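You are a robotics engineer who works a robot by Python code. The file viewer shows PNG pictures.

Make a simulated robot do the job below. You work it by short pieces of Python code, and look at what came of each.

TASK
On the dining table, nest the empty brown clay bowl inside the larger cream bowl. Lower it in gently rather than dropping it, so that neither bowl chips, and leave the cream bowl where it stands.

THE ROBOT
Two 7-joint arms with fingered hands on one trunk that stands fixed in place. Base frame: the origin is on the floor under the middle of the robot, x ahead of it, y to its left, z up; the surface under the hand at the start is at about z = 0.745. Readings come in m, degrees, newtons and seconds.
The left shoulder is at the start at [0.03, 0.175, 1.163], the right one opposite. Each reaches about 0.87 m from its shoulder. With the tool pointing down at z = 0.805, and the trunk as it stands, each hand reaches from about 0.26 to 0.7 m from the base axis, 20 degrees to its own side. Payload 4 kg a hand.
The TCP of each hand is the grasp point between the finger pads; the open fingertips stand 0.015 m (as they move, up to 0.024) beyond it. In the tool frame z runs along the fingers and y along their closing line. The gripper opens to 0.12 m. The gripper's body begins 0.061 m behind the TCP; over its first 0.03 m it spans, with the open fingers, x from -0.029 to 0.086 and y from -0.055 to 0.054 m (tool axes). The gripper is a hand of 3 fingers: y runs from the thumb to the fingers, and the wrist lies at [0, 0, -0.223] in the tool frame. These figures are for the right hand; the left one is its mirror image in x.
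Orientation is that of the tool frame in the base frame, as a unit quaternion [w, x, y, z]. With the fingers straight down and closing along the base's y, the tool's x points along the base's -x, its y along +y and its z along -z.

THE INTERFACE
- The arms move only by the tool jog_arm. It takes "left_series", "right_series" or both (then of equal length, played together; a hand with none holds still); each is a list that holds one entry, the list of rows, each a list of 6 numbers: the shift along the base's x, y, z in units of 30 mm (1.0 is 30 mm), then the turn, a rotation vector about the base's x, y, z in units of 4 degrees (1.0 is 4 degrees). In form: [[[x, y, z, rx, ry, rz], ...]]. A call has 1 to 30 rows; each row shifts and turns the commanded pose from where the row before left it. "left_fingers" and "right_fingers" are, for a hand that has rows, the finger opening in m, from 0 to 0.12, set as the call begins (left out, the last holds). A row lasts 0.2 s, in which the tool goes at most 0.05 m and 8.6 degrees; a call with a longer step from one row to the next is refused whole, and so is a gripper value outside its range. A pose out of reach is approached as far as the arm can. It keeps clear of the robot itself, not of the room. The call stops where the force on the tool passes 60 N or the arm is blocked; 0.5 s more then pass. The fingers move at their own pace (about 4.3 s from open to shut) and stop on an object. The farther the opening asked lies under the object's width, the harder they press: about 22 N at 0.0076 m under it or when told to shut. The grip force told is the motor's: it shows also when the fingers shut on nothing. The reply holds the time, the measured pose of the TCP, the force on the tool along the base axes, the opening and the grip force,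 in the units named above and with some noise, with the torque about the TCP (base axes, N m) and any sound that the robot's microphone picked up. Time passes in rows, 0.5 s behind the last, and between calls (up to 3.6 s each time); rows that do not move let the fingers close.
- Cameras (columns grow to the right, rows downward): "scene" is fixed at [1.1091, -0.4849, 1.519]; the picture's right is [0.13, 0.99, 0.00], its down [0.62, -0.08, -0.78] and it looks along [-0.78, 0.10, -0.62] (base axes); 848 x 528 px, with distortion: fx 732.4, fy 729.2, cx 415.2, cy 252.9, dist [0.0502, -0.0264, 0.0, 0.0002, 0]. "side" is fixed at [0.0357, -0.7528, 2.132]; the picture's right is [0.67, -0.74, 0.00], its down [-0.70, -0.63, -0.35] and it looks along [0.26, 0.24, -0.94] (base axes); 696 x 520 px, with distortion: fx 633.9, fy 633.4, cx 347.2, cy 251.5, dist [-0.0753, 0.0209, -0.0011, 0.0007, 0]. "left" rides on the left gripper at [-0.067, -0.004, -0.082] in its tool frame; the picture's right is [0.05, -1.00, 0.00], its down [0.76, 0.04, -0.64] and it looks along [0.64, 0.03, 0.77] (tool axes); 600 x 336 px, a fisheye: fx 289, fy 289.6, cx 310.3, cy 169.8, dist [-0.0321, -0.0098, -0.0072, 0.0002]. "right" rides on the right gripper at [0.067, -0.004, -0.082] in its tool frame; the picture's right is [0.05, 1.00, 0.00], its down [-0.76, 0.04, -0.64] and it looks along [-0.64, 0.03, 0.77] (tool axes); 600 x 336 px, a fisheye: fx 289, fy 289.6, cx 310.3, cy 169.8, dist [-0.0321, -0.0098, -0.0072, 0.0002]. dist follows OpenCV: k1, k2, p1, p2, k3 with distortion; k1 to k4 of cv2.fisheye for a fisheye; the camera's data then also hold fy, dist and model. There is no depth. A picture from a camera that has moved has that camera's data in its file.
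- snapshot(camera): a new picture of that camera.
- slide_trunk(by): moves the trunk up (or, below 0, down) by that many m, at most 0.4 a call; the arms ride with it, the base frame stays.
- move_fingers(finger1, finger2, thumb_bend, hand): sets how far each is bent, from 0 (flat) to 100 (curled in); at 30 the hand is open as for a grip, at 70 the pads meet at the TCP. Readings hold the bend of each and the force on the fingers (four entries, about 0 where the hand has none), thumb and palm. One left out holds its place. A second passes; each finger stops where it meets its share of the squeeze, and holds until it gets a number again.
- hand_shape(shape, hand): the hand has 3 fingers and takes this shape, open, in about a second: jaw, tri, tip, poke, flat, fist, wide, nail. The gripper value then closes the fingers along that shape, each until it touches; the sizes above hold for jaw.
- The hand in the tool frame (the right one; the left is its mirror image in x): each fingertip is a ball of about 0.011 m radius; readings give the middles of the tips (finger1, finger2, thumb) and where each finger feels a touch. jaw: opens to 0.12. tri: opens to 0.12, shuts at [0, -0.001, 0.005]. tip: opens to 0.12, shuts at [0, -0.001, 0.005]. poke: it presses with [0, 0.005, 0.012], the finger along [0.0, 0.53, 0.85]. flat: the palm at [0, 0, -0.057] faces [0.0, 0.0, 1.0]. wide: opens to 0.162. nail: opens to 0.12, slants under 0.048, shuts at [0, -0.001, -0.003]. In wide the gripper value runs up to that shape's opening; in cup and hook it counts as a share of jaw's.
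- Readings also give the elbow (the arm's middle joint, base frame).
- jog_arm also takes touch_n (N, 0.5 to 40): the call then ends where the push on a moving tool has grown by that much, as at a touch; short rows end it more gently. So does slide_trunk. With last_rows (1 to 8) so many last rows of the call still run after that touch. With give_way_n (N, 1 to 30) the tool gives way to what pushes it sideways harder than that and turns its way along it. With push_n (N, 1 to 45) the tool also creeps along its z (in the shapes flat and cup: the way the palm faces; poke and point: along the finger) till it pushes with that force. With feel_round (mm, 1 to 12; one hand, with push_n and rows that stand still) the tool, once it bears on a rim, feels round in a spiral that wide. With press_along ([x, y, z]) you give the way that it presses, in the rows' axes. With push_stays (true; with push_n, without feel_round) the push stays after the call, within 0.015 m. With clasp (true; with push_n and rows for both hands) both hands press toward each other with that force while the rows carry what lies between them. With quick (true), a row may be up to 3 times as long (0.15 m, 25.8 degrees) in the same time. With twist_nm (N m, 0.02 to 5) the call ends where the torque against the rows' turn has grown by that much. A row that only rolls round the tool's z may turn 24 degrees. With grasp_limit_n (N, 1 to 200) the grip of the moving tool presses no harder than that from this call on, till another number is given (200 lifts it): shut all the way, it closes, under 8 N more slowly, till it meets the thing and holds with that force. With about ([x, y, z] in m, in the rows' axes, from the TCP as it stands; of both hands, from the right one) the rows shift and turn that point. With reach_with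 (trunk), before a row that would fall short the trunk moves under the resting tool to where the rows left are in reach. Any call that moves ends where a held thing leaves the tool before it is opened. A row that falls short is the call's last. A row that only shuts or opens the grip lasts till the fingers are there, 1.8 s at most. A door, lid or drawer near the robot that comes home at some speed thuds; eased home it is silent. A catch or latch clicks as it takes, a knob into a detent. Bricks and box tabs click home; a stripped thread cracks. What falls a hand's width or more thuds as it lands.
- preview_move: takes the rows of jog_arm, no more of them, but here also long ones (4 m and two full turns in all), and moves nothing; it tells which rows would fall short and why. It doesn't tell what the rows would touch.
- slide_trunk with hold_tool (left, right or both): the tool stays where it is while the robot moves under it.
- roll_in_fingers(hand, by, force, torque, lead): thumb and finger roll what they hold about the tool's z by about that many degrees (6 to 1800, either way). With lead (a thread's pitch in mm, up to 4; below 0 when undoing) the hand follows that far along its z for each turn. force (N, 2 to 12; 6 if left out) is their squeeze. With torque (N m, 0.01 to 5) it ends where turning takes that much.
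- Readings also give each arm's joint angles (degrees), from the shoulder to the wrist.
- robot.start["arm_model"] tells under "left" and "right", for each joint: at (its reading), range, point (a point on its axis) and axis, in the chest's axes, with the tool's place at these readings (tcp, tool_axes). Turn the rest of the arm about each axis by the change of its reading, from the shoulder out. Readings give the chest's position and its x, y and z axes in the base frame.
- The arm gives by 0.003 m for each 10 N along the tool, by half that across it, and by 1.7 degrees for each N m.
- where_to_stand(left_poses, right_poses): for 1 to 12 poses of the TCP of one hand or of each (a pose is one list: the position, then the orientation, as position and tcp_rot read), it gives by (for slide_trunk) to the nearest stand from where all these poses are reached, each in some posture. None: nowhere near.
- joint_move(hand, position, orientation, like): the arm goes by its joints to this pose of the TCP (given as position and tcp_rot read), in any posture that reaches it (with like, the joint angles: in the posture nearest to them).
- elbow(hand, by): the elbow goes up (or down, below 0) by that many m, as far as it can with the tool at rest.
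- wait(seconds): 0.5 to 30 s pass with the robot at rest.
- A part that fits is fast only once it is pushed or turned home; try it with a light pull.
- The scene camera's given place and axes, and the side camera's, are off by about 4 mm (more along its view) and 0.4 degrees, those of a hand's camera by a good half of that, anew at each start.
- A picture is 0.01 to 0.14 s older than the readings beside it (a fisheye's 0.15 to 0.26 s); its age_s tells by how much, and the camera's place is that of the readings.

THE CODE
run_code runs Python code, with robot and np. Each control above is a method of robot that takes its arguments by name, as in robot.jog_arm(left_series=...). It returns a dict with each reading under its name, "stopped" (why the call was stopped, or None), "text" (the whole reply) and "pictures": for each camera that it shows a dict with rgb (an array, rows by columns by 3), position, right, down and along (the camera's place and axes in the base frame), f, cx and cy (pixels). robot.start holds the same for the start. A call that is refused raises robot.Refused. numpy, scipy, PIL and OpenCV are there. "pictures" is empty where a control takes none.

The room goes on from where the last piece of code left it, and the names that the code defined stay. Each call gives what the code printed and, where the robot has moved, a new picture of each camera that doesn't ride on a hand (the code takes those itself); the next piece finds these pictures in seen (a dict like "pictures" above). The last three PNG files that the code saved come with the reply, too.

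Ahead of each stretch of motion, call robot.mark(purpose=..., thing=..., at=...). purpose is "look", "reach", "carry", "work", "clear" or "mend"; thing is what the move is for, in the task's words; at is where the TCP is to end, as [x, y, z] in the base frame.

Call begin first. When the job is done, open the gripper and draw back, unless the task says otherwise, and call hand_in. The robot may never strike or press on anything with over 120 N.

Request:
begin()

```text
The code runs in /workdir/runs/start0.
t: 0.0
left_position: [0.4776, -0.0414, 1.0807]
left_tcp_rot: [-0.001, 0.0, 1.0, 0.0]
left_ft_force: [0.5, -0.2, 0.7]
left_moment: [0.02, 0.0, -0.01]
left_finger_gap: 0.1199
left_gripper_force: 0.0
left_shape: jaw
left_bend: [30.0, 30.0, 30.0]
left_finger forces: [0.1, 0.0, 0.0, 0.0, 0.0, 0.0]
left_fingertips: [[-0.0153, 0.0709, 0.0045], [0.0157, 0.0707, 0.0038], [-0.0003, -0.0727, 0.0031]]
left_joint angles: [-39.3, 43.2, -14.9, 86.4, -8.7, 61.1, 122.3]
left_elbow: [0.2317, 0.1052, 1.4214]
right_position: [0.3072, -0.3804, 1.058]
right_tcp_rot: [0.0, 0.0, 1.0, 0.0]
right_ft_force: [0.0, 0.5, -0.6]
right_moment: [-0.03, -0.01, 0.01]
right_finger_gap: 0.12
right_gripper_force: 0.0
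right_shape: jaw
right_bend: [30.0, 30.0, 30.0]
right_finger forces: [0.0, 0.0, 0.0, 0.0, 0.1, 0.1]
right_fingertips: [[0.0146, 0.07, 0.0049], [-0.0154, 0.0701, 0.0049], [-0.0005, -0.0722, 0.0031]]
right_joint angles: [19.3, 1.7, -9.7, 124.2, -23.9, 46.8, -103.5]
right_elbow: [0.0705, -0.3054, 1.4681]
trunk travel left (down, up): [-0.225, 0.315]
chest position: [0.0005, -0.0013, 1.1629]
chest axes: [[1.0, 0.0, -0.0003], [0.0, 1.0, 0.0], [0.0003, 0.0, 1.0]]
at 0 s; pictures: scene, side
```

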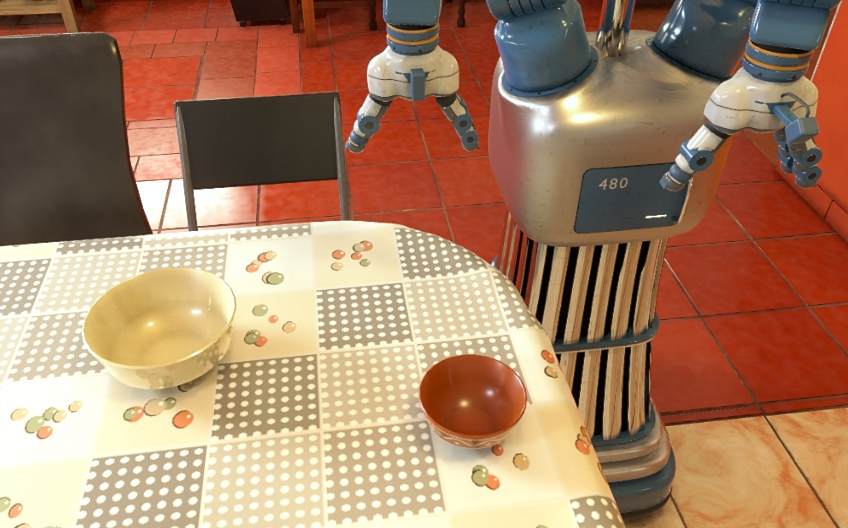

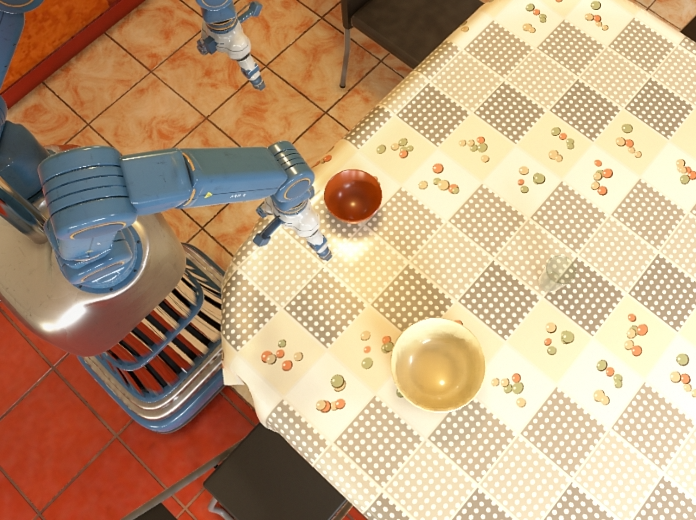

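```python
import cv2
from PIL import Image
print(robot.start.keys())
P=robot.start['pictures']
for k,v in P.items():
    print(k,{a:b for a,b in v.items() if a!='rgb'})
    Image.fromarray(v['rgb']).save(f'{k}0.png')
def crop(p,x0,y0,x1,y1,s,name):
    im=Image.fromarray(p['rgb'] if isinstance(p,dict) else p).crop((x0,y0,x1,y1)).resize(((x1-x0)*s,(y1-y0)*s),Image.BICUBIC); im.save(name)
crop(P['scene'],400,335,550,465,7,'a.png')
crop(P['scene'],65,250,255,405,6,'b.png')
crop(P['side'],300,150,600,430,4,'c.png')
print(robot.start['arm_model'])
```

```text
dict_keys(['stopped', 'text', 't', 'left_position', 'left_tcp_rot', 'left_ft_force', 'left_moment', 'left_finger_gap', 'left_gripper_force', 'left_shape', 'left_bend', 'left_finger forces', 'left_fingertips', 'left_joint angles', 'left_elbow', 'right_position', 'right_tcp_rot', 'right_ft_force', 'right_moment', 'right_finger_gap', 'right_gripper_force', 'right_shape', 'right_bend', 'right_finger forces', 'right_fingertips', 'right_joint angles', 'right_elbow', 'trunk travel left (down, up)', 'chest position', 'chest axes', 'pictures', 'arm_model'])
scene {'position': array([ 1.1091, -0.4849,  1.519 ]), 'right': array([0.132 , 0.9913, 0.    ]), 'down': array([ 0.6159, -0.082 , -0.7835]), 'along': array([-0.7767,  0.1034, -0.6214]), 'f': 732.4, 'cx': 415.2, 'cy': 252.9, 'fy': 729.2, 'dist': array([ 0.0502, -0.0264,  0.    ,  0.0002,  0.    ]), 'model': 'radial', 'age_s': 0.073}
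right {'position': array([ 0.2399, -0.3831,  1.1404]), 'right': array([-5.410e-02,  9.985e-01,  1.000e-04]), 'down': array([0.7644, 0.0413, 0.6435]), 'along': array([ 0.6426,  0.0348, -0.7654]), 'f': 289.0, 'cx': 310.3, 'cy': 169.8, 'fy': 289.6, 'dist': array([-0.0321, -0.0098, -0.0072,  0.0002]), 'model': 'fisheye', 'age_s': 0.196}
left {'position': array([ 0.5445, -0.0439,  1.1657]), 'right': array([-5.360e-02, -9.985e-01,  2.000e-04]), 'down': array([-0.7636,  0.0411,  0.6443]), 'along': array([-0.6434,  0.0344, -0.7647]), 'f': 289.0, 'cx': 310.3, 'cy': 169.8, 'fy': 289.6, 'dist': array([-0.0321, -0.0098, -0.0072,  0.0002]), 'model': 'fisheye', 'age_s': 0.17}
side {'position': array([ 0.0357, -0.7528,  2.132 ]), 'right': array([ 0.67  , -0.7424,  0.    ]), 'down': array([-0.6952, -0.6274, -0.3509]), 'along': array([ 0.2605,  0.2351, -0.9364]), 'f': 633.9, 'cx': 347.2, 'cy': 251.5, 'fy': 633.4, 'dist': array([-0.0753,  0.0209, -0.0011,  0.0007,  0.    ]), 'model': 'radial', 'age_s': 0.092}
{'left': {'at': [-39.29, 43.16, -14.93, 86.37, -8.66, 61.14, 122.26], 'range': [[-129.0, 129.0], [-84.0, 118.0], [-147.0, 147.0], [2.0, 147.0], [-164.0, 164.0], [-115.0, 115.0], [-172.0, 172.0]], 'point': [[0.0297, 0.1202, -0.1501], [0.0296, 0.1751, 0.0002], [0.0825, 0.1594, 0.0835], [0.2313, 0.1064, 0.2584], [0.3215, 0.0559, 0.2422], [0.4763, -0.0418, 0.1415], [0.4763, -0.0418, 0.0715]], 'axis': [[-0.0003, 0.3429, 0.9394], [0.6333, 0.7271, -0.2652], [-0.5292, 0.1567, -0.8339], [0.4664, 0.8747, -0.1316], [-0.7409, 0.4676, 0.4821], [0.5338, 0.8456, 0.0003], [-0.0007, 0.0001, 1.0]], 'slides': [False, False, False, False, False, False, False], 'tcp': [0.4764, -0.0419, -0.0811], 'tool_axes': [[-1.0, 0.0, -0.0007], [0.0, 1.0, -0.0001], [0.0007, -0.0001, -1.0]]}, 'right': {'at': [19.25, 1.66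, -9.67, 124.19, -23.93, 46.75, -103.5], 'range': [[-129.0, 129.0], [-84.0, 118.0], [-147.0, 147.0], [2.0, 147.0], [-164.0, 164.0], [-115.0, 115.0], [-172.0, 172.0]], 'point': [[0.0297, -0.1201, -0.1501], [0.0296, -0.175, 0.0002], [0.0323, -0.2101, 0.0936], [0.0701, -0.308, 0.3047], [0.1583, -0.3442, 0.2614], [0.3063, -0.3797, 0.1183], [0.3063, -0.3797, 0.0483]], 'axis': [[0.0003, 0.3429, -0.9394], [0.3296, 0.8869, 0.3238], [0.027, -0.3517, 0.9357], [0.4835, 0.8239, 0.2957], [0.7086, -0.17, -0.6849], [0.2334, 0.9724, 0.0001], [0.0004, 0.0, -1.0]], 'slides': [False, False, False, False, False, False, False], 'tcp': [0.3064, -0.3797, -0.1043], 'tool_axes': [[-1.0, -0.0001, -0.0004], [-0.0001, 1.0, 0.0], [0.0004, 0.0, -1.0]]}}
at 0 s; pictures: a.png, b.png, c.png
```

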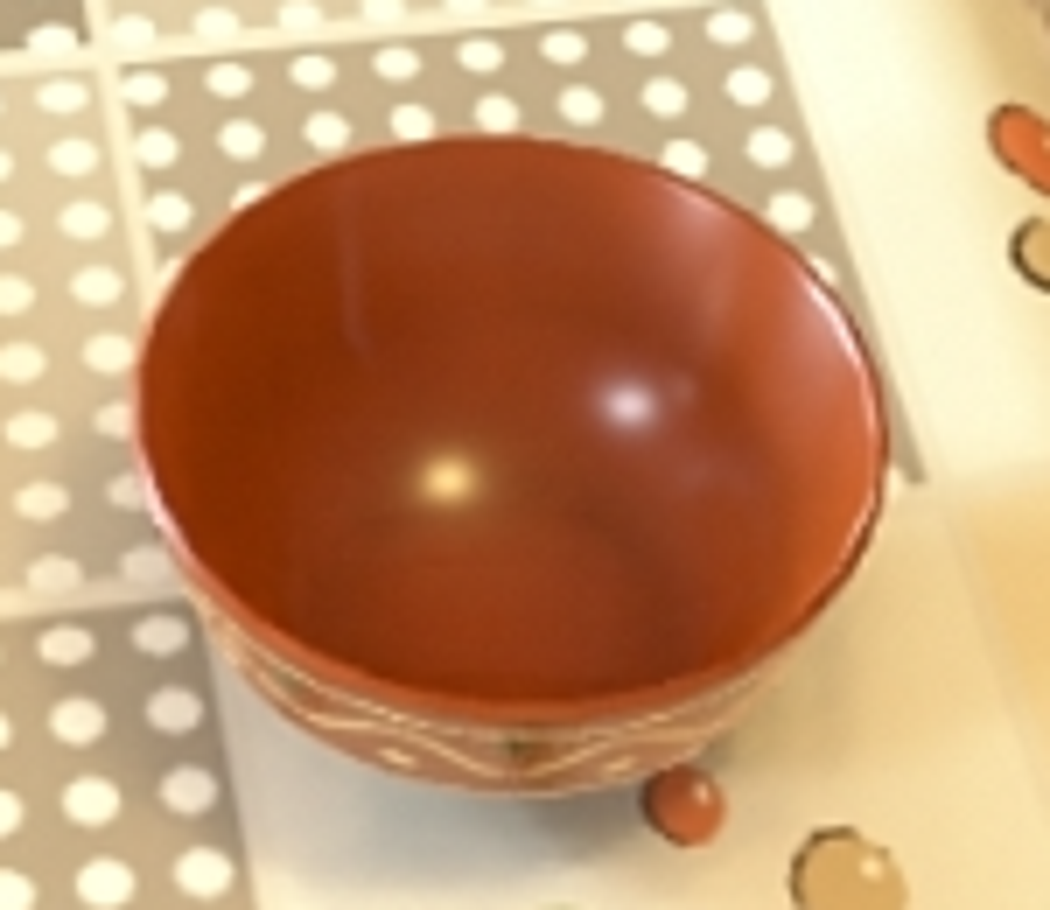

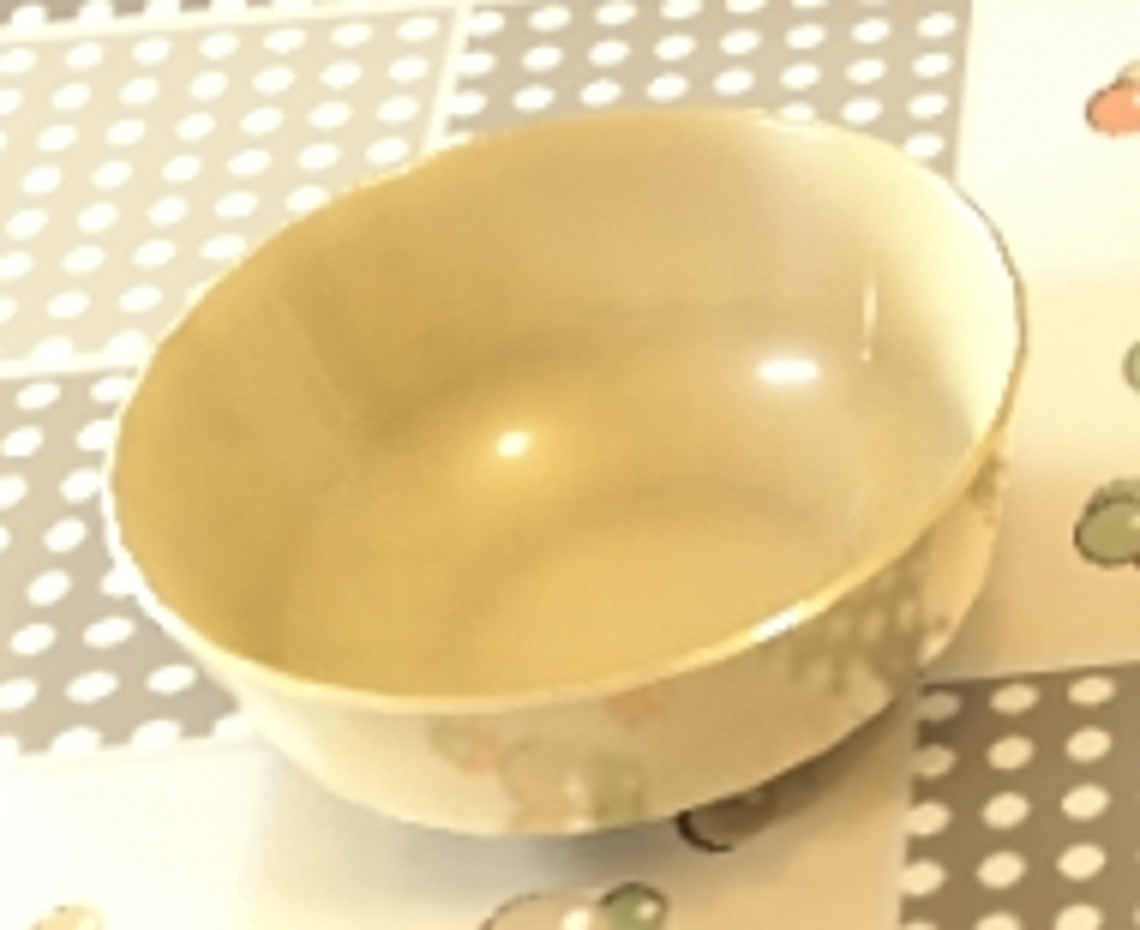

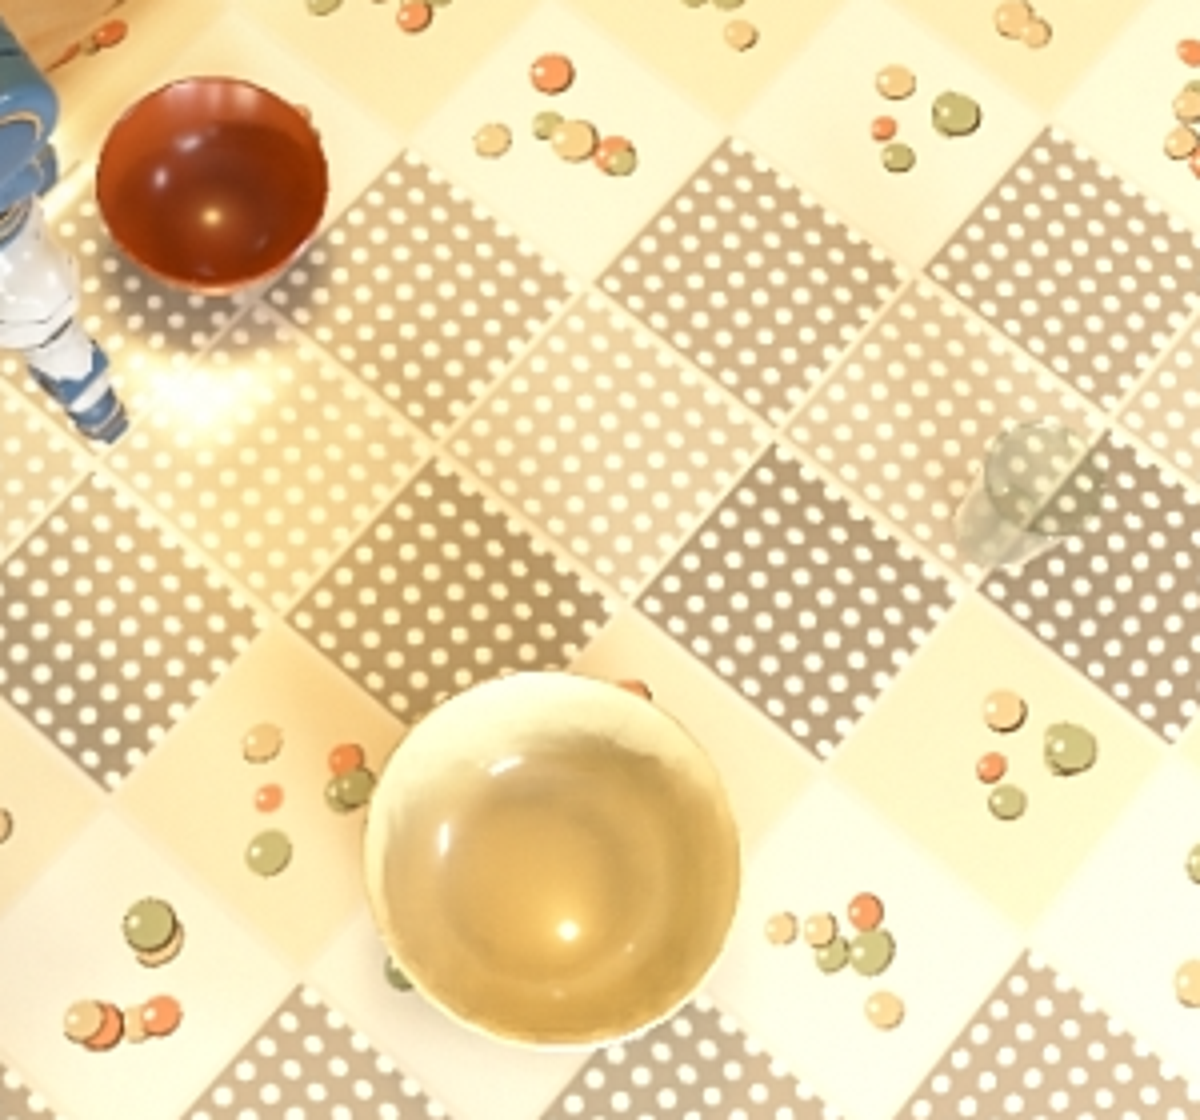

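```python
from scipy.optimize import least_squares
from scipy.spatial.transform import Rotation as Rot
def KD(p):
    return np.array([[p['f'],0,p['cx']],[0,p.get('fy',p['f']),p['cy']],[0,0,1.]]),np.array(p['dist'],float)
def RM(p):
    return np.array([p['right'],p['down'],p['along']])
def proj(p,X):
    X=np.atleast_2d(X).astype(float); C=(X-p['position'])@RM(p).T
    K,D=KD(p)
    if p['model']=='fisheye':
        u,_=cv2.fisheye.projectPoints(C.reshape(-1,1,3),np.zeros(3),np.zeros(3),K,D)
    else: u,_=cv2.projectPoints(C,np.zeros(3),np.zeros(3),K,D)
    return u.reshape(-1,2)
def ray(p,uv):
    uv=np.array(uv,float).reshape(-1,1,2);K,D=KD(p)
    n=(cv2.fisheye.undistortPoints(uv,K,D) if p['model']=='fisheye' else cv2.undistortPoints(uv,K,D)).reshape(-1,2)
    d=np.c_[n,np.ones(len(n))]@RM(p); return d/np.linalg.norm(d,axis=1)[:,None]
def onz(p,uv,z):
    d=ray(p,uv); return p['position']+d*((z-p['position'][2])/d[:,2])[:,None]
def cp(pts,x0,y0,s): return (np.array(pts,float)+.5)/s-.5+[x0,y0]
br_sc=cp([(135,410),(160,310),(235,215),(340,157),(490,133),(620,152),(740,210),(830,290),(880,390),(887,450),(860,550),(780,645),(660,703),(530,722),(400,707),(280,655),(190,570),(147,485)],400,335,7)
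br_si=cp([(96,185),(110,133),(150,93),(210,76),(270,91),(312,130),(329,182),(315,238),(275,279),(215,296),(155,281),(112,240)],300,150,4)
cr_sc=cp([(105,490),(130,385),(200,297),(300,220),(440,152),(570,118),(700,108),(830,125),(930,170),(1000,240),(1026,320),(1008,420),(950,510),(850,590),(740,650),(600,695),(440,712),(300,695),(200,650),(130,575)],65,250,6)
cr_si=cp([(364,860),(385,775),(440,705),(540,671),(630,688),(700,745),(741,850),(725,945),(665,1020),(560,1050),(470,1030),(395,960)],300,150,4)
def fit(obs,x0):
    def res(x):
        return np.concatenate([np.linalg.norm(onz(p,u,x[2])[:,:2]-x[:2],axis=1)-x[3] for p,u in obs])
    r=least_squares(res,x0); return r.x,np.abs(r.fun).max(),r.fun.std()
B=fit([(P['scene'],br_sc),(P['side'],br_si)],[.5,-.3,.8,.06]);C=fit([(P['scene'],cr_sc),(P['side'],cr_si)],[.4,-.7,.8,.1])
print(B,C)
for z in [.79,.80,.81,.82,.83,.84]:
    for nm,p,u in [('bsc',P['scene'],br_sc),('bsi',P['side'],br_si),('csc',P['scene'],cr_sc),('csi',P['side'],cr_si)]:
        X=onz(p,u,z)[:,:2]
        r=least_squares(lambda x:np.linalg.norm(X-x[:2],axis=1)-x[2],[*X.mean(0),.07]);print(z,nm,r.x.round(4),r.fun.std().round(4))
print(onz(P['side'],[(548,283)],.745))
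crop(P['right'],0,0,600,336,2,'a.png');crop(P['left'],0,0,600,336,2,'b.png')
```

```text
(array([ 0.51391208, -0.33549688,  0.80992771,  0.06787756]), np.float64(0.003906743479748273), np.float64(0.0018252987404161146)) (array([ 0.33890064, -0.73078029,  0.8329712 ,  0.09879297]), np.float64(0.003174884495835431), np.float64(0.0009009471297357268))
0.79 bsc [ 0.497  -0.3295  0.0694] 0.0006
0.79 bsi [ 0.5214 -0.3319  0.0695] 0.0011
0.79 csc [ 0.2906 -0.7458  0.1054] 0.0004
0.79 csi [ 0.349  -0.7306  0.1014] 0.001
0.8 bsc [ 0.5054 -0.3317  0.0684] 0.0006
0.8 bsi [ 0.5178 -0.3351  0.069 ] 0.0011
0.8 csc [ 0.3018 -0.7422  0.104 ] 0.0004
0.8 csi [ 0.3467 -0.7308  0.1006] 0.001
0.81 bsc [ 0.5138 -0.3338  0.0675] 0.0006
0.81 bsi [ 0.5141 -0.3382  0.0685] 0.0011
0.81 csc [ 0.313  -0.7387  0.1025] 0.0004
0.81 csi [ 0.3443 -0.731   0.0999] 0.001
0.82 bsc [ 0.5222 -0.3359  0.0665] 0.0006
0.82 bsi [ 0.5105 -0.3413  0.068 ] 0.0011
0.82 csc [ 0.3243 -0.7351  0.1011] 0.0004
0.82 csi [ 0.342  -0.7311  0.0991] 0.001
0.83 bsc [ 0.5306 -0.3381  0.0656] 0.0006
0.83 bsi [ 0.5069 -0.3445  0.0674] 0.001
0.83 csc [ 0.3355 -0.7315  0.0996] 0.0004
0.83 csi [ 0.3397 -0.7313  0.0984] 0.001
0.84 bsc [ 0.539  -0.3402  0.0646] 0.0006
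0.84 bsi [ 0.5033 -0.3476  0.0669] 0.001
0.84 csc [ 0.3467 -0.7279  0.0982] 0.0004
0.84 csi [ 0.3373 -0.7315  0.0976] 0.001
[[ 0.67442951 -0.80113332  0.745     ]]
at 0 s; pictures: a.png, b.png
```

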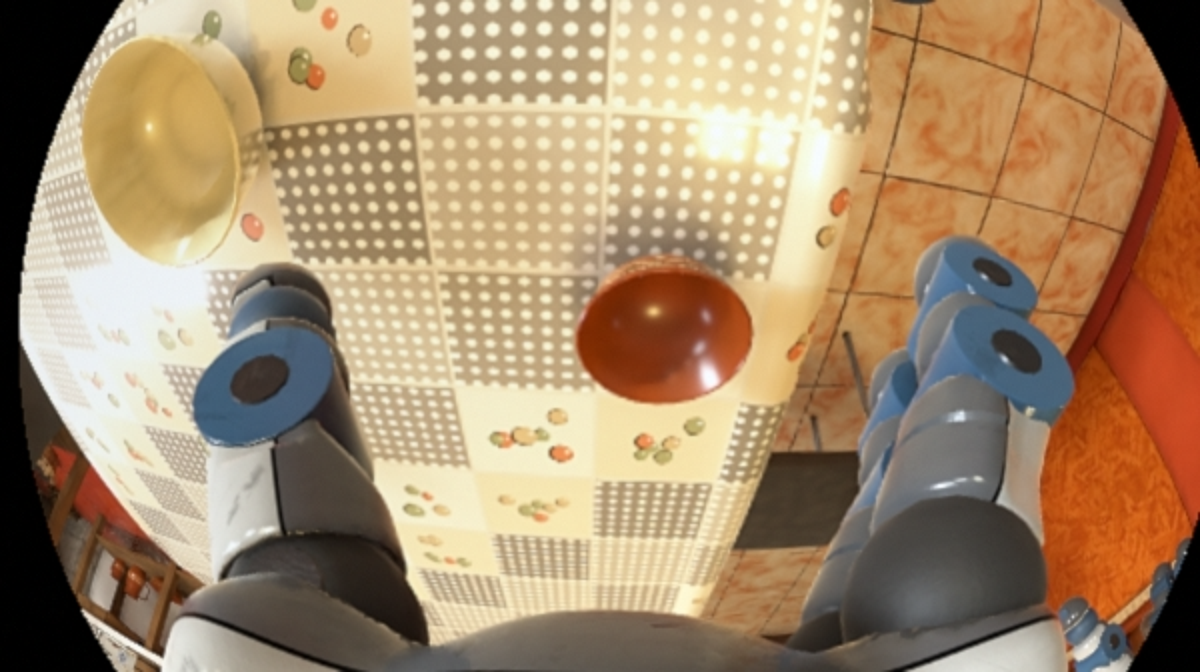

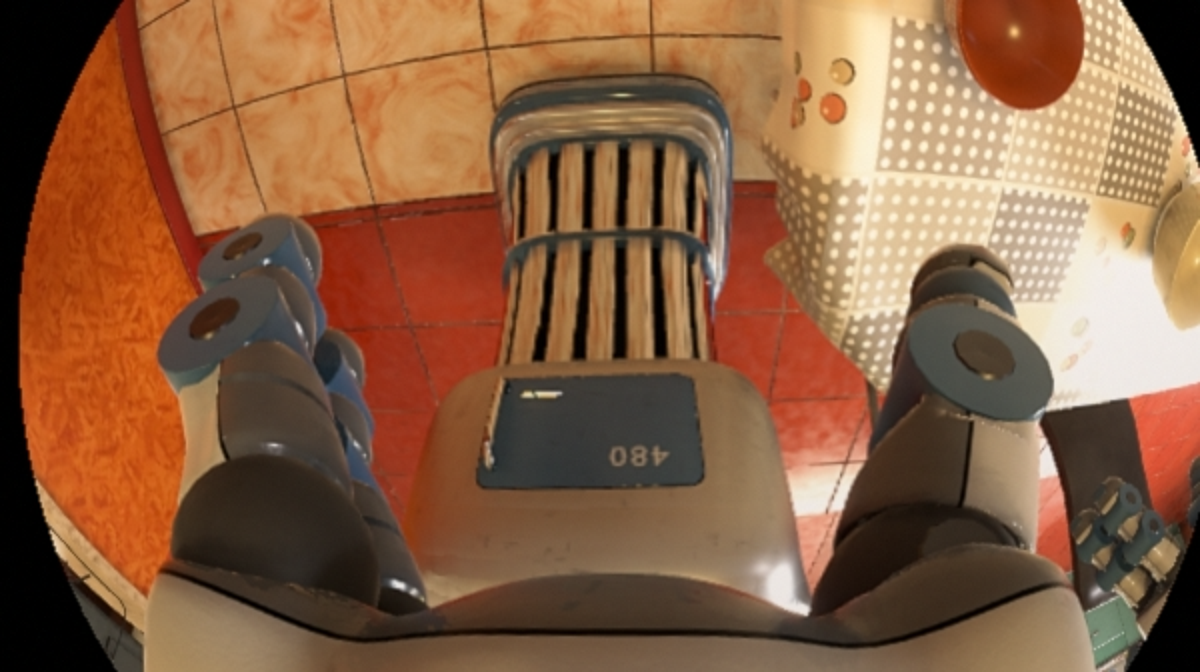

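```python
crop(P['scene'],330,20,500,170,7,'a.png')
crop(P['scene'],645,50,835,210,6,'b.png')
crop(P['right'],270,110,400,215,8,'c.png')
```

```text
at 0 s; pictures: a.png, b.png, c.png
```

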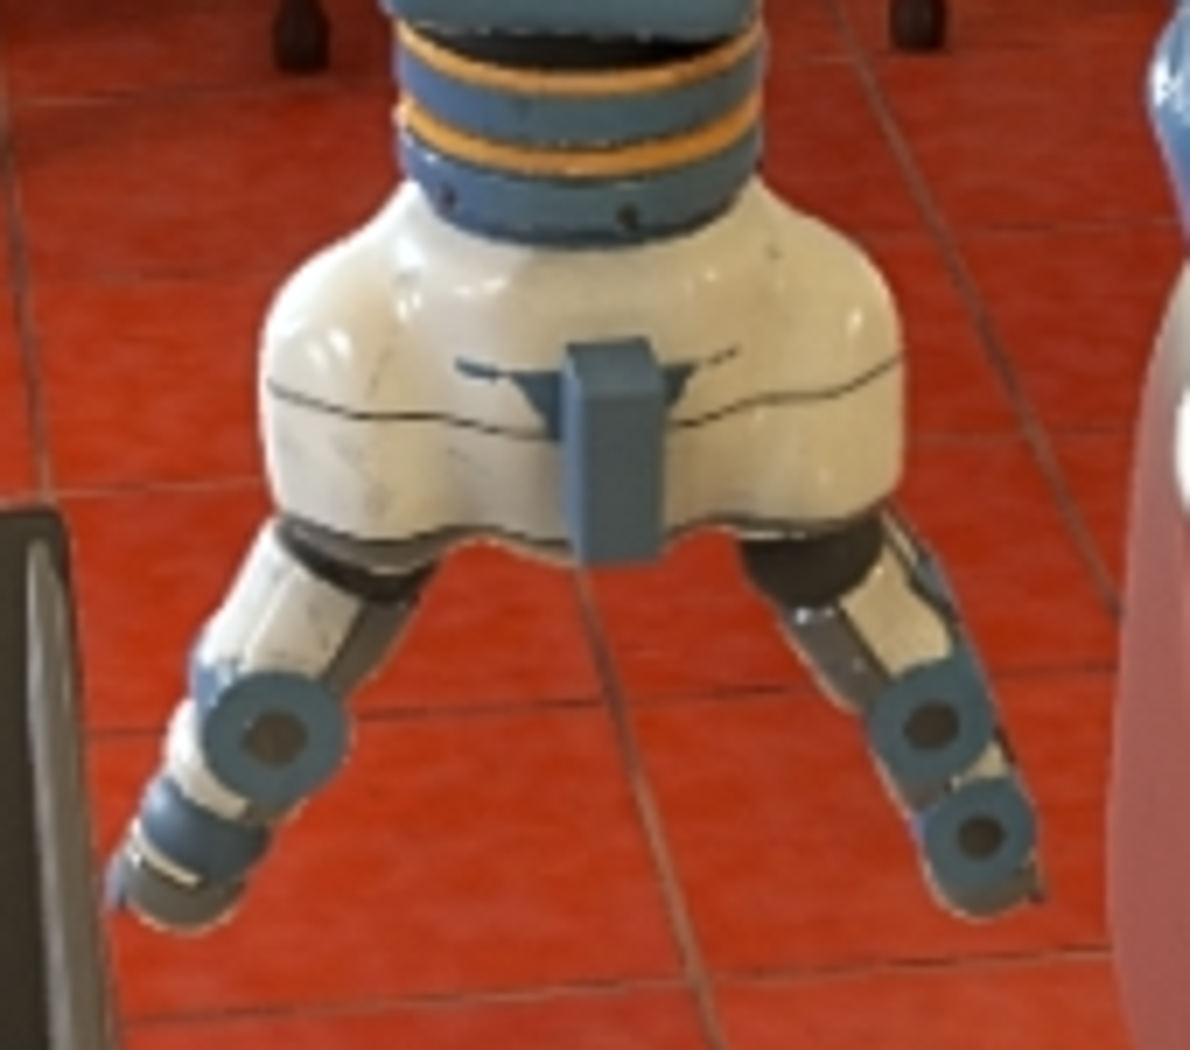

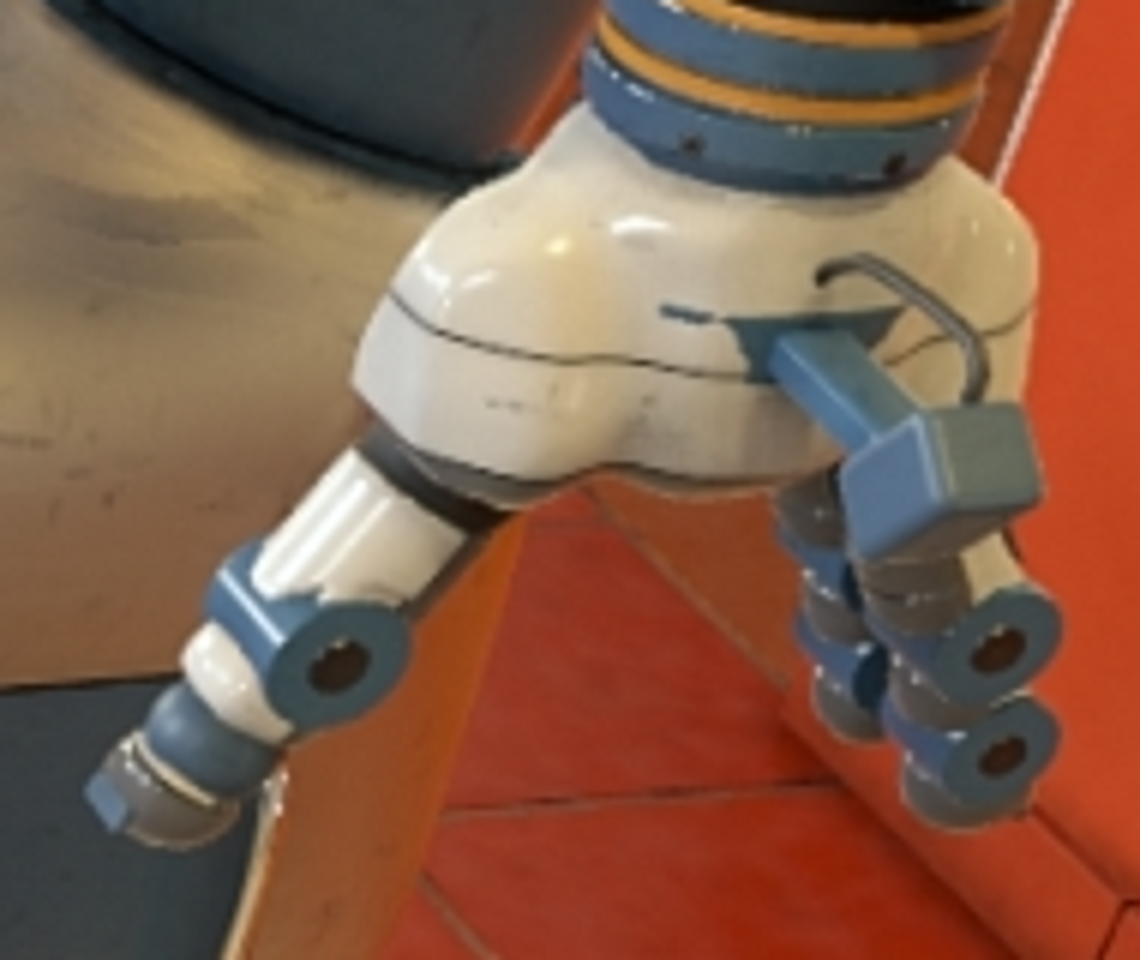

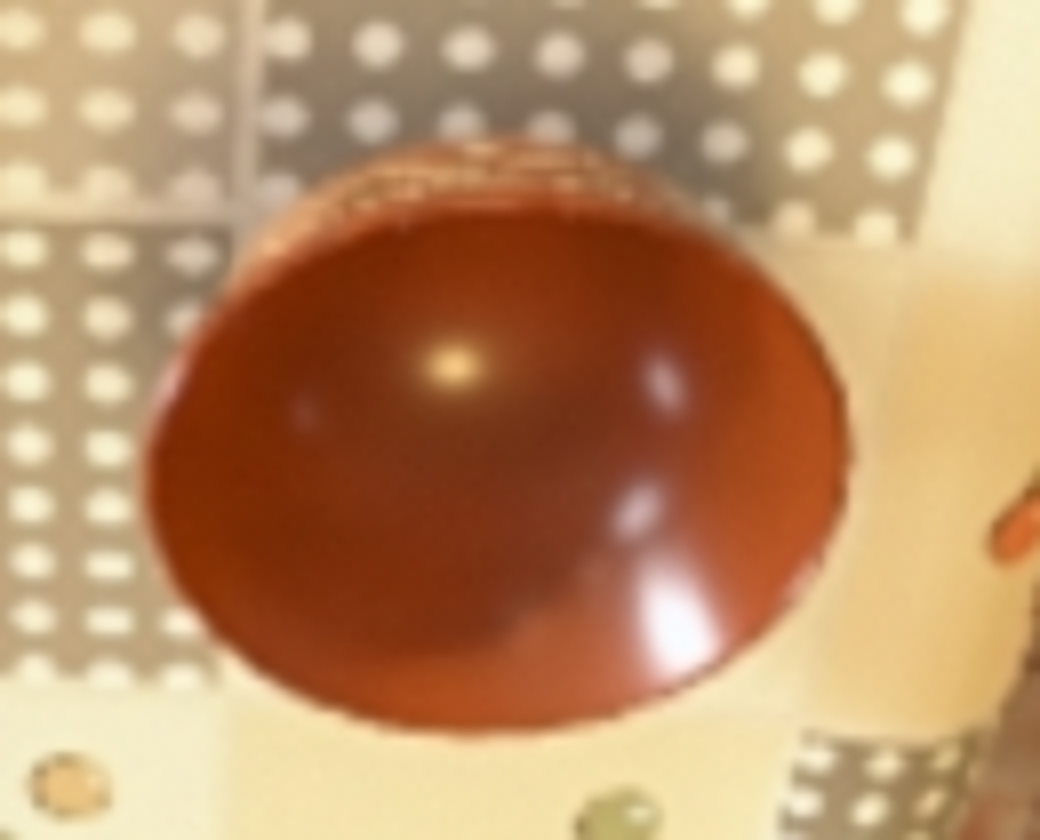

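```python
br_r=cp([(143,470),(165,385),(225,305),(320,235),(410,205),(500,195),(600,203),(700,230),(780,285),(835,370),(853,455),(830,555),(760,640),(650,705),(490,738),(350,718),(240,660),(170,570)],270,110,8)
print(fit([(P['scene'],br_sc),(P['side'],br_si),(P['right'],br_r)],[.5,-.3,.8,.06]))
print(fit([(P['scene'],br_sc),(P['right'],br_r)],[.5,-.3,.8,.06]))
def circ(p,u,z):
    X=onz(p,u,z)[:,:2]
    r=least_squares(lambda x:np.linalg.norm(X-x[:2],axis=1)-x[2],[*X.mean(0),.07]);return r.x
def tri(obs):
    A=np.zeros((3,3));b=np.zeros(3)
    for p,u in obs:
        d=ray(p,[u])[0];M=np.eye(3)-np.outer(d,d);A+=M;b+=M@p['position']
    X=np.linalg.solve(A,b);return X,[ (proj(p,X)[0]-u).round(1) for p,u in obs]
print(circ(P['right'],br_r,.81))
# cloth corners
print(tri([(P['scene'],(320.5,429)),(P['side'],cp([(435,447)],300,150,4)[0]),(P['right'],(217,133.5))]))
print(tri([(P['scene'],(318,351.5)),(P['side'],cp([(277,620)],300,150,4)[0]),(P['right'],(208,55))]))
def prof(p,rim,sil,zr):
    c=circ(p,rim,zr)
    for z in np.arange(zr,.744,-.005):
        r=np.linalg.norm(onz(p,sil,z)[:,:2]-c[:2],axis=1);print(round(z,3),round(r.min(),4),r.argmin(),end=' | ')
    print(c)
prof(P['scene'],br_sc,cp([(170,545),(190,585),(215,635),(250,683),(300,728),(370,768),(440,790),(520,797),(600,787),(670,765),(730,722),(775,672),(810,625),(850,570)],400,335,7),.81)
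prof(P['right'],br_r,cp([(205,320),(240,262),(300,205),(380,160),(490,137),(580,150),(660,183),(720,222),(770,270)],270,110,8),.81)
prof(P['scene'],cr_sc,cp([(200,660),(240,712),(290,765),(360,805),(450,830),(540,836),(650,820),(760,785),(860,728),(930,665),(975,590),(998,520),(1010,440)],65,250,6),.833)
print('cream floor ring',[circ(P['scene'],cp([(455,620),(490,560),(560,510),(680,482),(780,497),(840,540)],65,250,6),z) for z in (.75,.755,.76,.765)])
def onx(p,uv,x):
    d=ray(p,uv); return p['position']+d*((x-p['position'][0])/d[:,0])[:,None]
T=np.array(robot.start['right_position'])
print('finger',onx(P['scene'],cp([(930,725),(980,835)],330,20,7),T[0]+.028)-T, onx(P['scene'],cp([(812,540),(980,862)],330,20,7),T[0]+.015)-T)
print('thumb',onx(P['scene'],cp([(275,738)],330,20,7),T[0]+.015)-T, onx(P['scene'],cp([(355,530),(205,830),(180,870)],330,20,7),T[0])-T)
crop(P['right'],30,5,150,145,7,'a.png')
crop(P['side'],380,305,500,425,8,'b.png')
```

```text
(array([ 0.51535402, -0.33567906,  0.81189793,  0.06719991]), np.float64(0.006326666658145311), np.float64(0.0018671769020521365))
(array([ 0.51596642, -0.33474227,  0.8124541 ,  0.06678151]), np.float64(0.0014603239891388398), np.float64(0.0007378388343752955))
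[ 0.51794543 -0.33485923  0.06682435]
(array([ 0.49704533, -0.52624937,  0.74998416]), [array([0.4, 0.5]), array([-0.3, -0.4]), array([-1. , -0.2])])
(array([ 0.35877457, -0.52606487,  0.75015206]), [array([0.1, 0.7]), array([-0.4, -0.9]), array([-1.4, -1. ])])
0.81 0.0671 13 | 0.805 0.0659 13 | 0.8 0.064 12 | 0.795 0.0623 12 | 0.79 0.0609 12 | 0.785 0.0593 11 | 0.78 0.0576 11 | 0.775 0.056 10 | 0.77 0.0531 8 | 0.765 0.0495 7 | 0.76 0.0458 7 | 0.755 0.0421 7 | 0.75 0.0384 7 | 0.745 0.0347 7 | [ 0.51383956 -0.33378859  0.06745395]
0.81 0.0675 0 | 0.805 0.0657 0 | 0.8 0.064 0 | 0.795 0.0625 0 | 0.79 0.0612 0 | 0.785 0.06 6 | 0.78 0.0576 6 | 0.775 0.0553 6 | 0.77 0.0527 5 | 0.765 0.0499 5 | 0.76 0.0471 4 | 0.755 0.044 4 | 0.75 0.041 4 | 0.745 0.0379 4 | [ 0.51794543 -0.33485923  0.06682435]
0.833 0.1007 0 | 0.828 0.0985 0 | 0.823 0.0966 0 | 0.818 0.095 0 | 0.813 0.0936 12 | 0.808 0.0921 12 | 0.803 0.0909 12 | 0.798 0.0901 12 | 0.793 0.0889 11 | 0.788 0.0871 11 | 0.783 0.0856 11 | 0.778 0.0835 10 | 0.773 0.0797 6 | 0.768 0.0749 6 | 0.763 0.0701 6 | 0.758 0.0653 6 | 0.753 0.0605 6 | 0.748 0.0557 6 | [ 0.33885441 -0.73042552  0.09918347]
cream floor ring [array([ 0.33007579, -0.7323476 ,  0.04623966]), array([ 0.33514096, -0.73073871,  0.04593901]), array([ 0.34020614, -0.72912982,  0.04563836]), array([ 0.34527132, -0.72752093,  0.04533772])]
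finger [[0.028      0.055789   0.03575535]
 [0.028      0.06557788 0.013524  ]] [[0.015      0.03662927 0.06532803]
 [0.015      0.06869791 0.00051085]]
thumb [[ 0.015      -0.05591205  0.03426845]] [[-5.55111512e-17 -3.97660391e-02  6.48188318e-02]
 [-5.55111512e-17 -6.80792645e-02  8.80473616e-03]
 [-5.55111512e-17 -7.28975711e-02  1.08001123e-03]]
at 0 s; pictures: a.png, b.png
```

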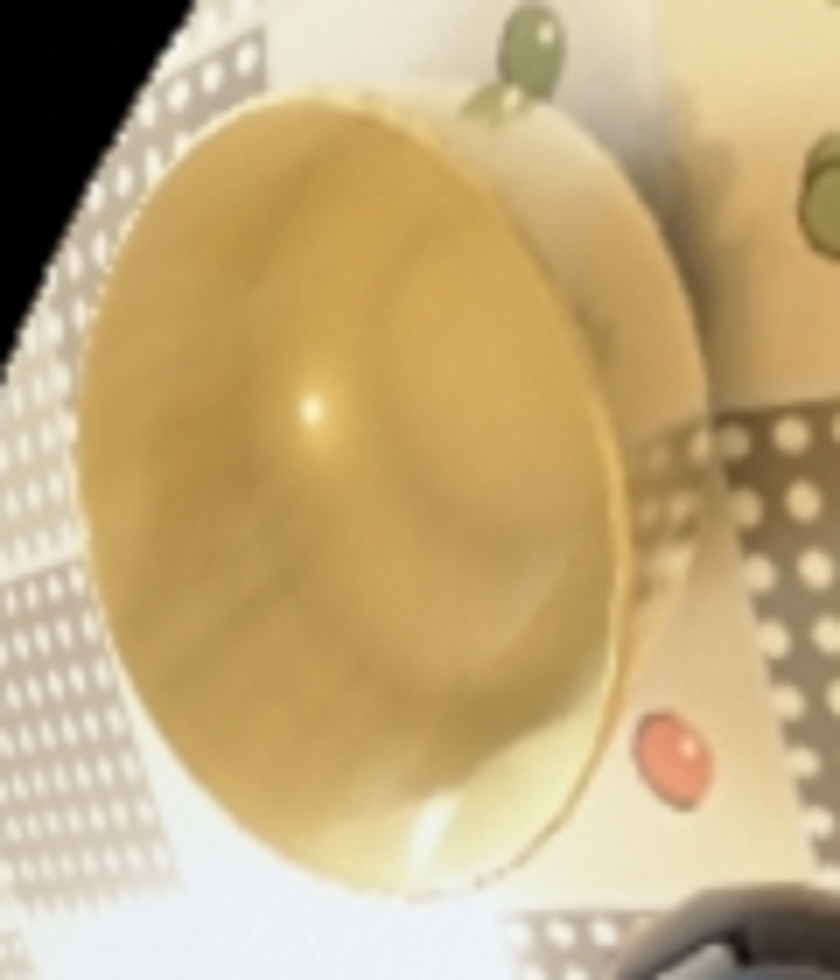

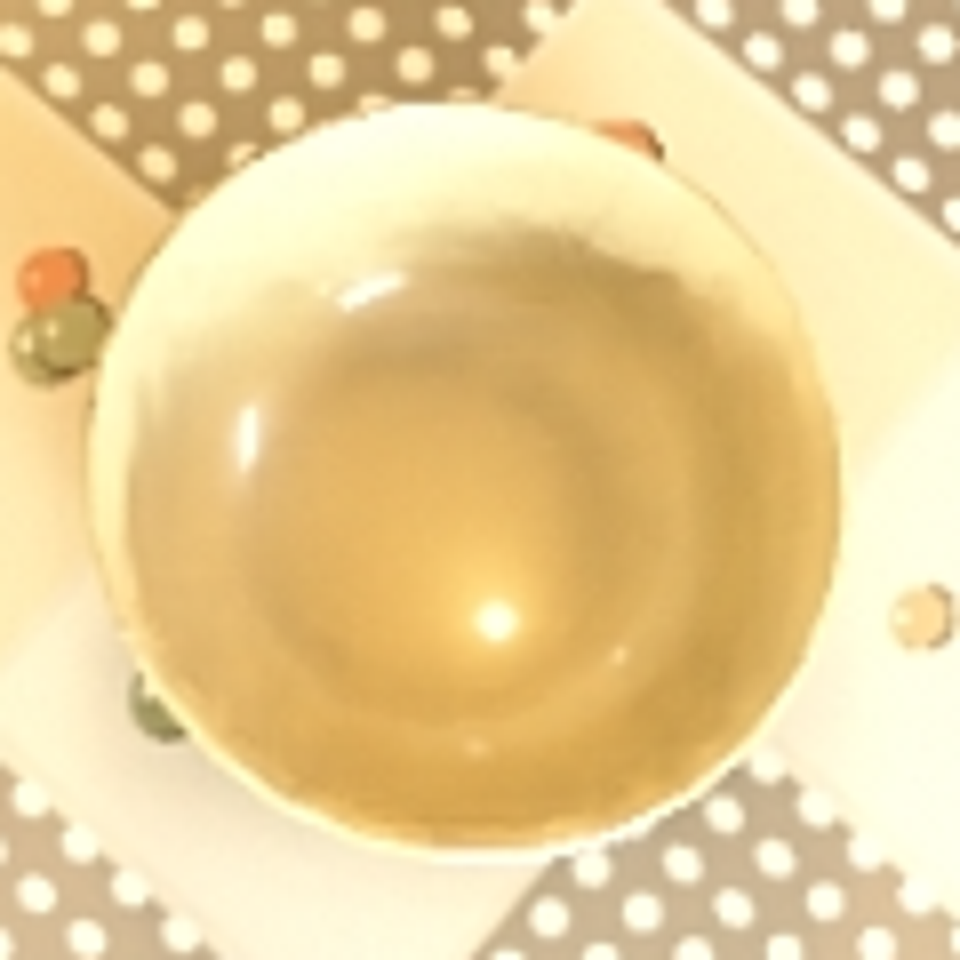

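```python
def rows_from(pts,rots=None):
    pts=np.array(pts);d=np.diff(pts,axis=0)/.03
    r=np.zeros_like(d) if rots is None else np.diff(np.array(rots),axis=0)/4
    return [np.c_[d,r].tolist()]
def ease(n):
    t=np.linspace(0,1,n+1);return t*t*(3-2*t)
def bez(cps,n):
    from math import comb
    cps=np.array(cps,float);k=len(cps)-1;t=np.linspace(0,1,400)
    X=sum(comb(k,i)*((1-t)**(k-i)*t**i)[:,None]*cps[i] for i in range(k+1))
    s=np.r_[0,np.cumsum(np.linalg.norm(np.diff(X,axis=0),axis=1))];q=ease(n)*s[-1]
    return np.stack([np.interp(q,s,X[:,j]) for j in range(3)],1)
way=[T,[.515,-.287,.86],[.515,-.287,.794],[.515,-.287,.92],[.339,-.689,.92],[.339,-.689,.80],[.339,-.689,.95]]
r=robot.preview_move(right_series=rows_from(way));print(r['text'])
```

```text
every row is in reach
right fingertips at the last pose, as now bent (base frame): [[0.324, -0.618, 0.946], [0.354, -0.618, 0.946], [0.339, -0.76, 0.948]]
at 0 s; pictures: scene, side
```

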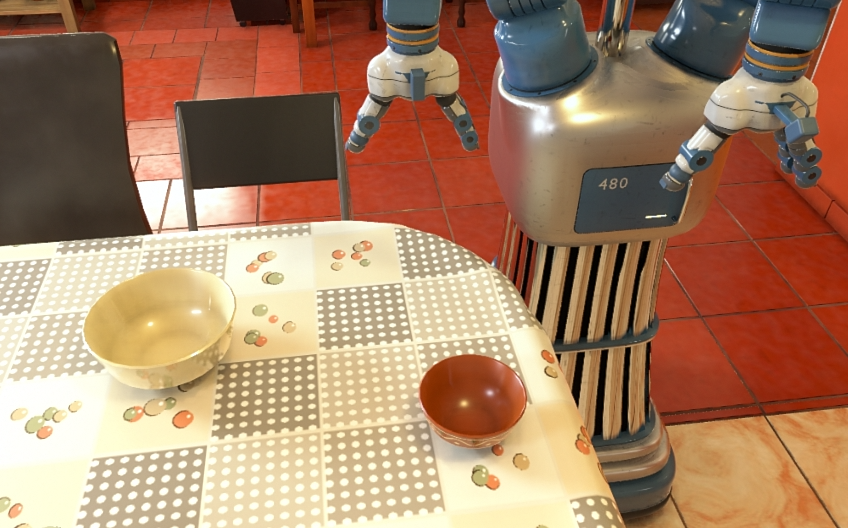

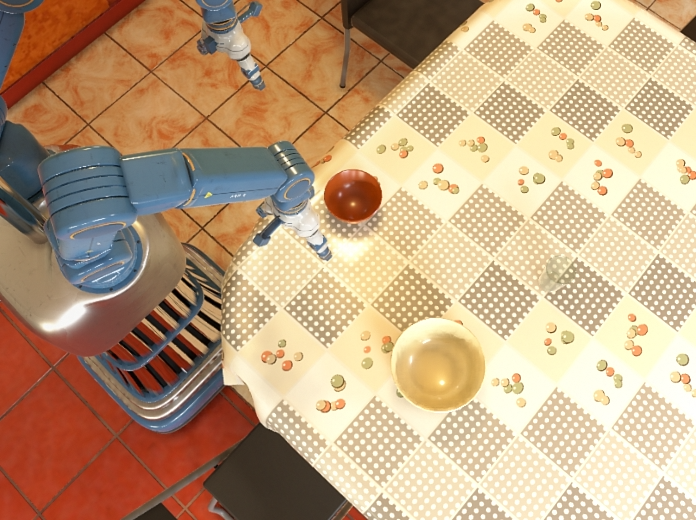

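```python
def show(r):
    print('stopped',r['stopped']);print('\n'.join(l for l in r['text'].split('\n') if not l.startswith('left')))
goal=np.array([.515,-.287,.85])
robot.mark(purpose='reach',thing='brown clay bowl',at=goal.tolist())
r=robot.jog_arm(right_series=rows_from(bez([T,[.515,-.287,.97],goal],13)),right_fingers=.055);show(r)
cmd=goal.copy()
h1=robot.snapshot(camera='right')['pictures']['right'];crop(h1,0,0,600,336,2,'a.png')
```

```text
stopped None
t: 3.7
right_position: [0.5159, -0.2859, 0.85]
right_tcp_rot: [0.0, 0.0, 1.0, 0.0]
right_ft_force: [-0.2, 0.0, -0.8]
right_moment: [0.01, 0.01, -0.01]
right_finger_gap: 0.0549
right_gripper_force: 0.1
right_shape: jaw
right_bend: [52.0, 52.0, 52.0]
right_finger forces: [0.0, 0.0, 0.0, 0.1, 0.0, 0.0]
right_fingertips: [[0.015, 0.0371, 0.0048], [-0.0142, 0.0369, 0.0047], [-0.0002, -0.04, 0.0027]]
right_joint angles: [11.6, 52.5, -5.7, 89.7, -26.1, 35.5, -83.9]
right_elbow: [0.31, -0.2905, 1.3065]
right joints allow a turn about the tool's z of: [320.0, -110.0]
trunk travel left (down, up): [-0.225, 0.315]
chest position: [0.0006, -0.0012, 1.1629]
chest axes: [[1.0, 0.0, -0.0004], [0.0, 1.0, 0.0], [0.0004, 0.0, 1.0]]
at 4 s; pictures: scene, side, a.png
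```

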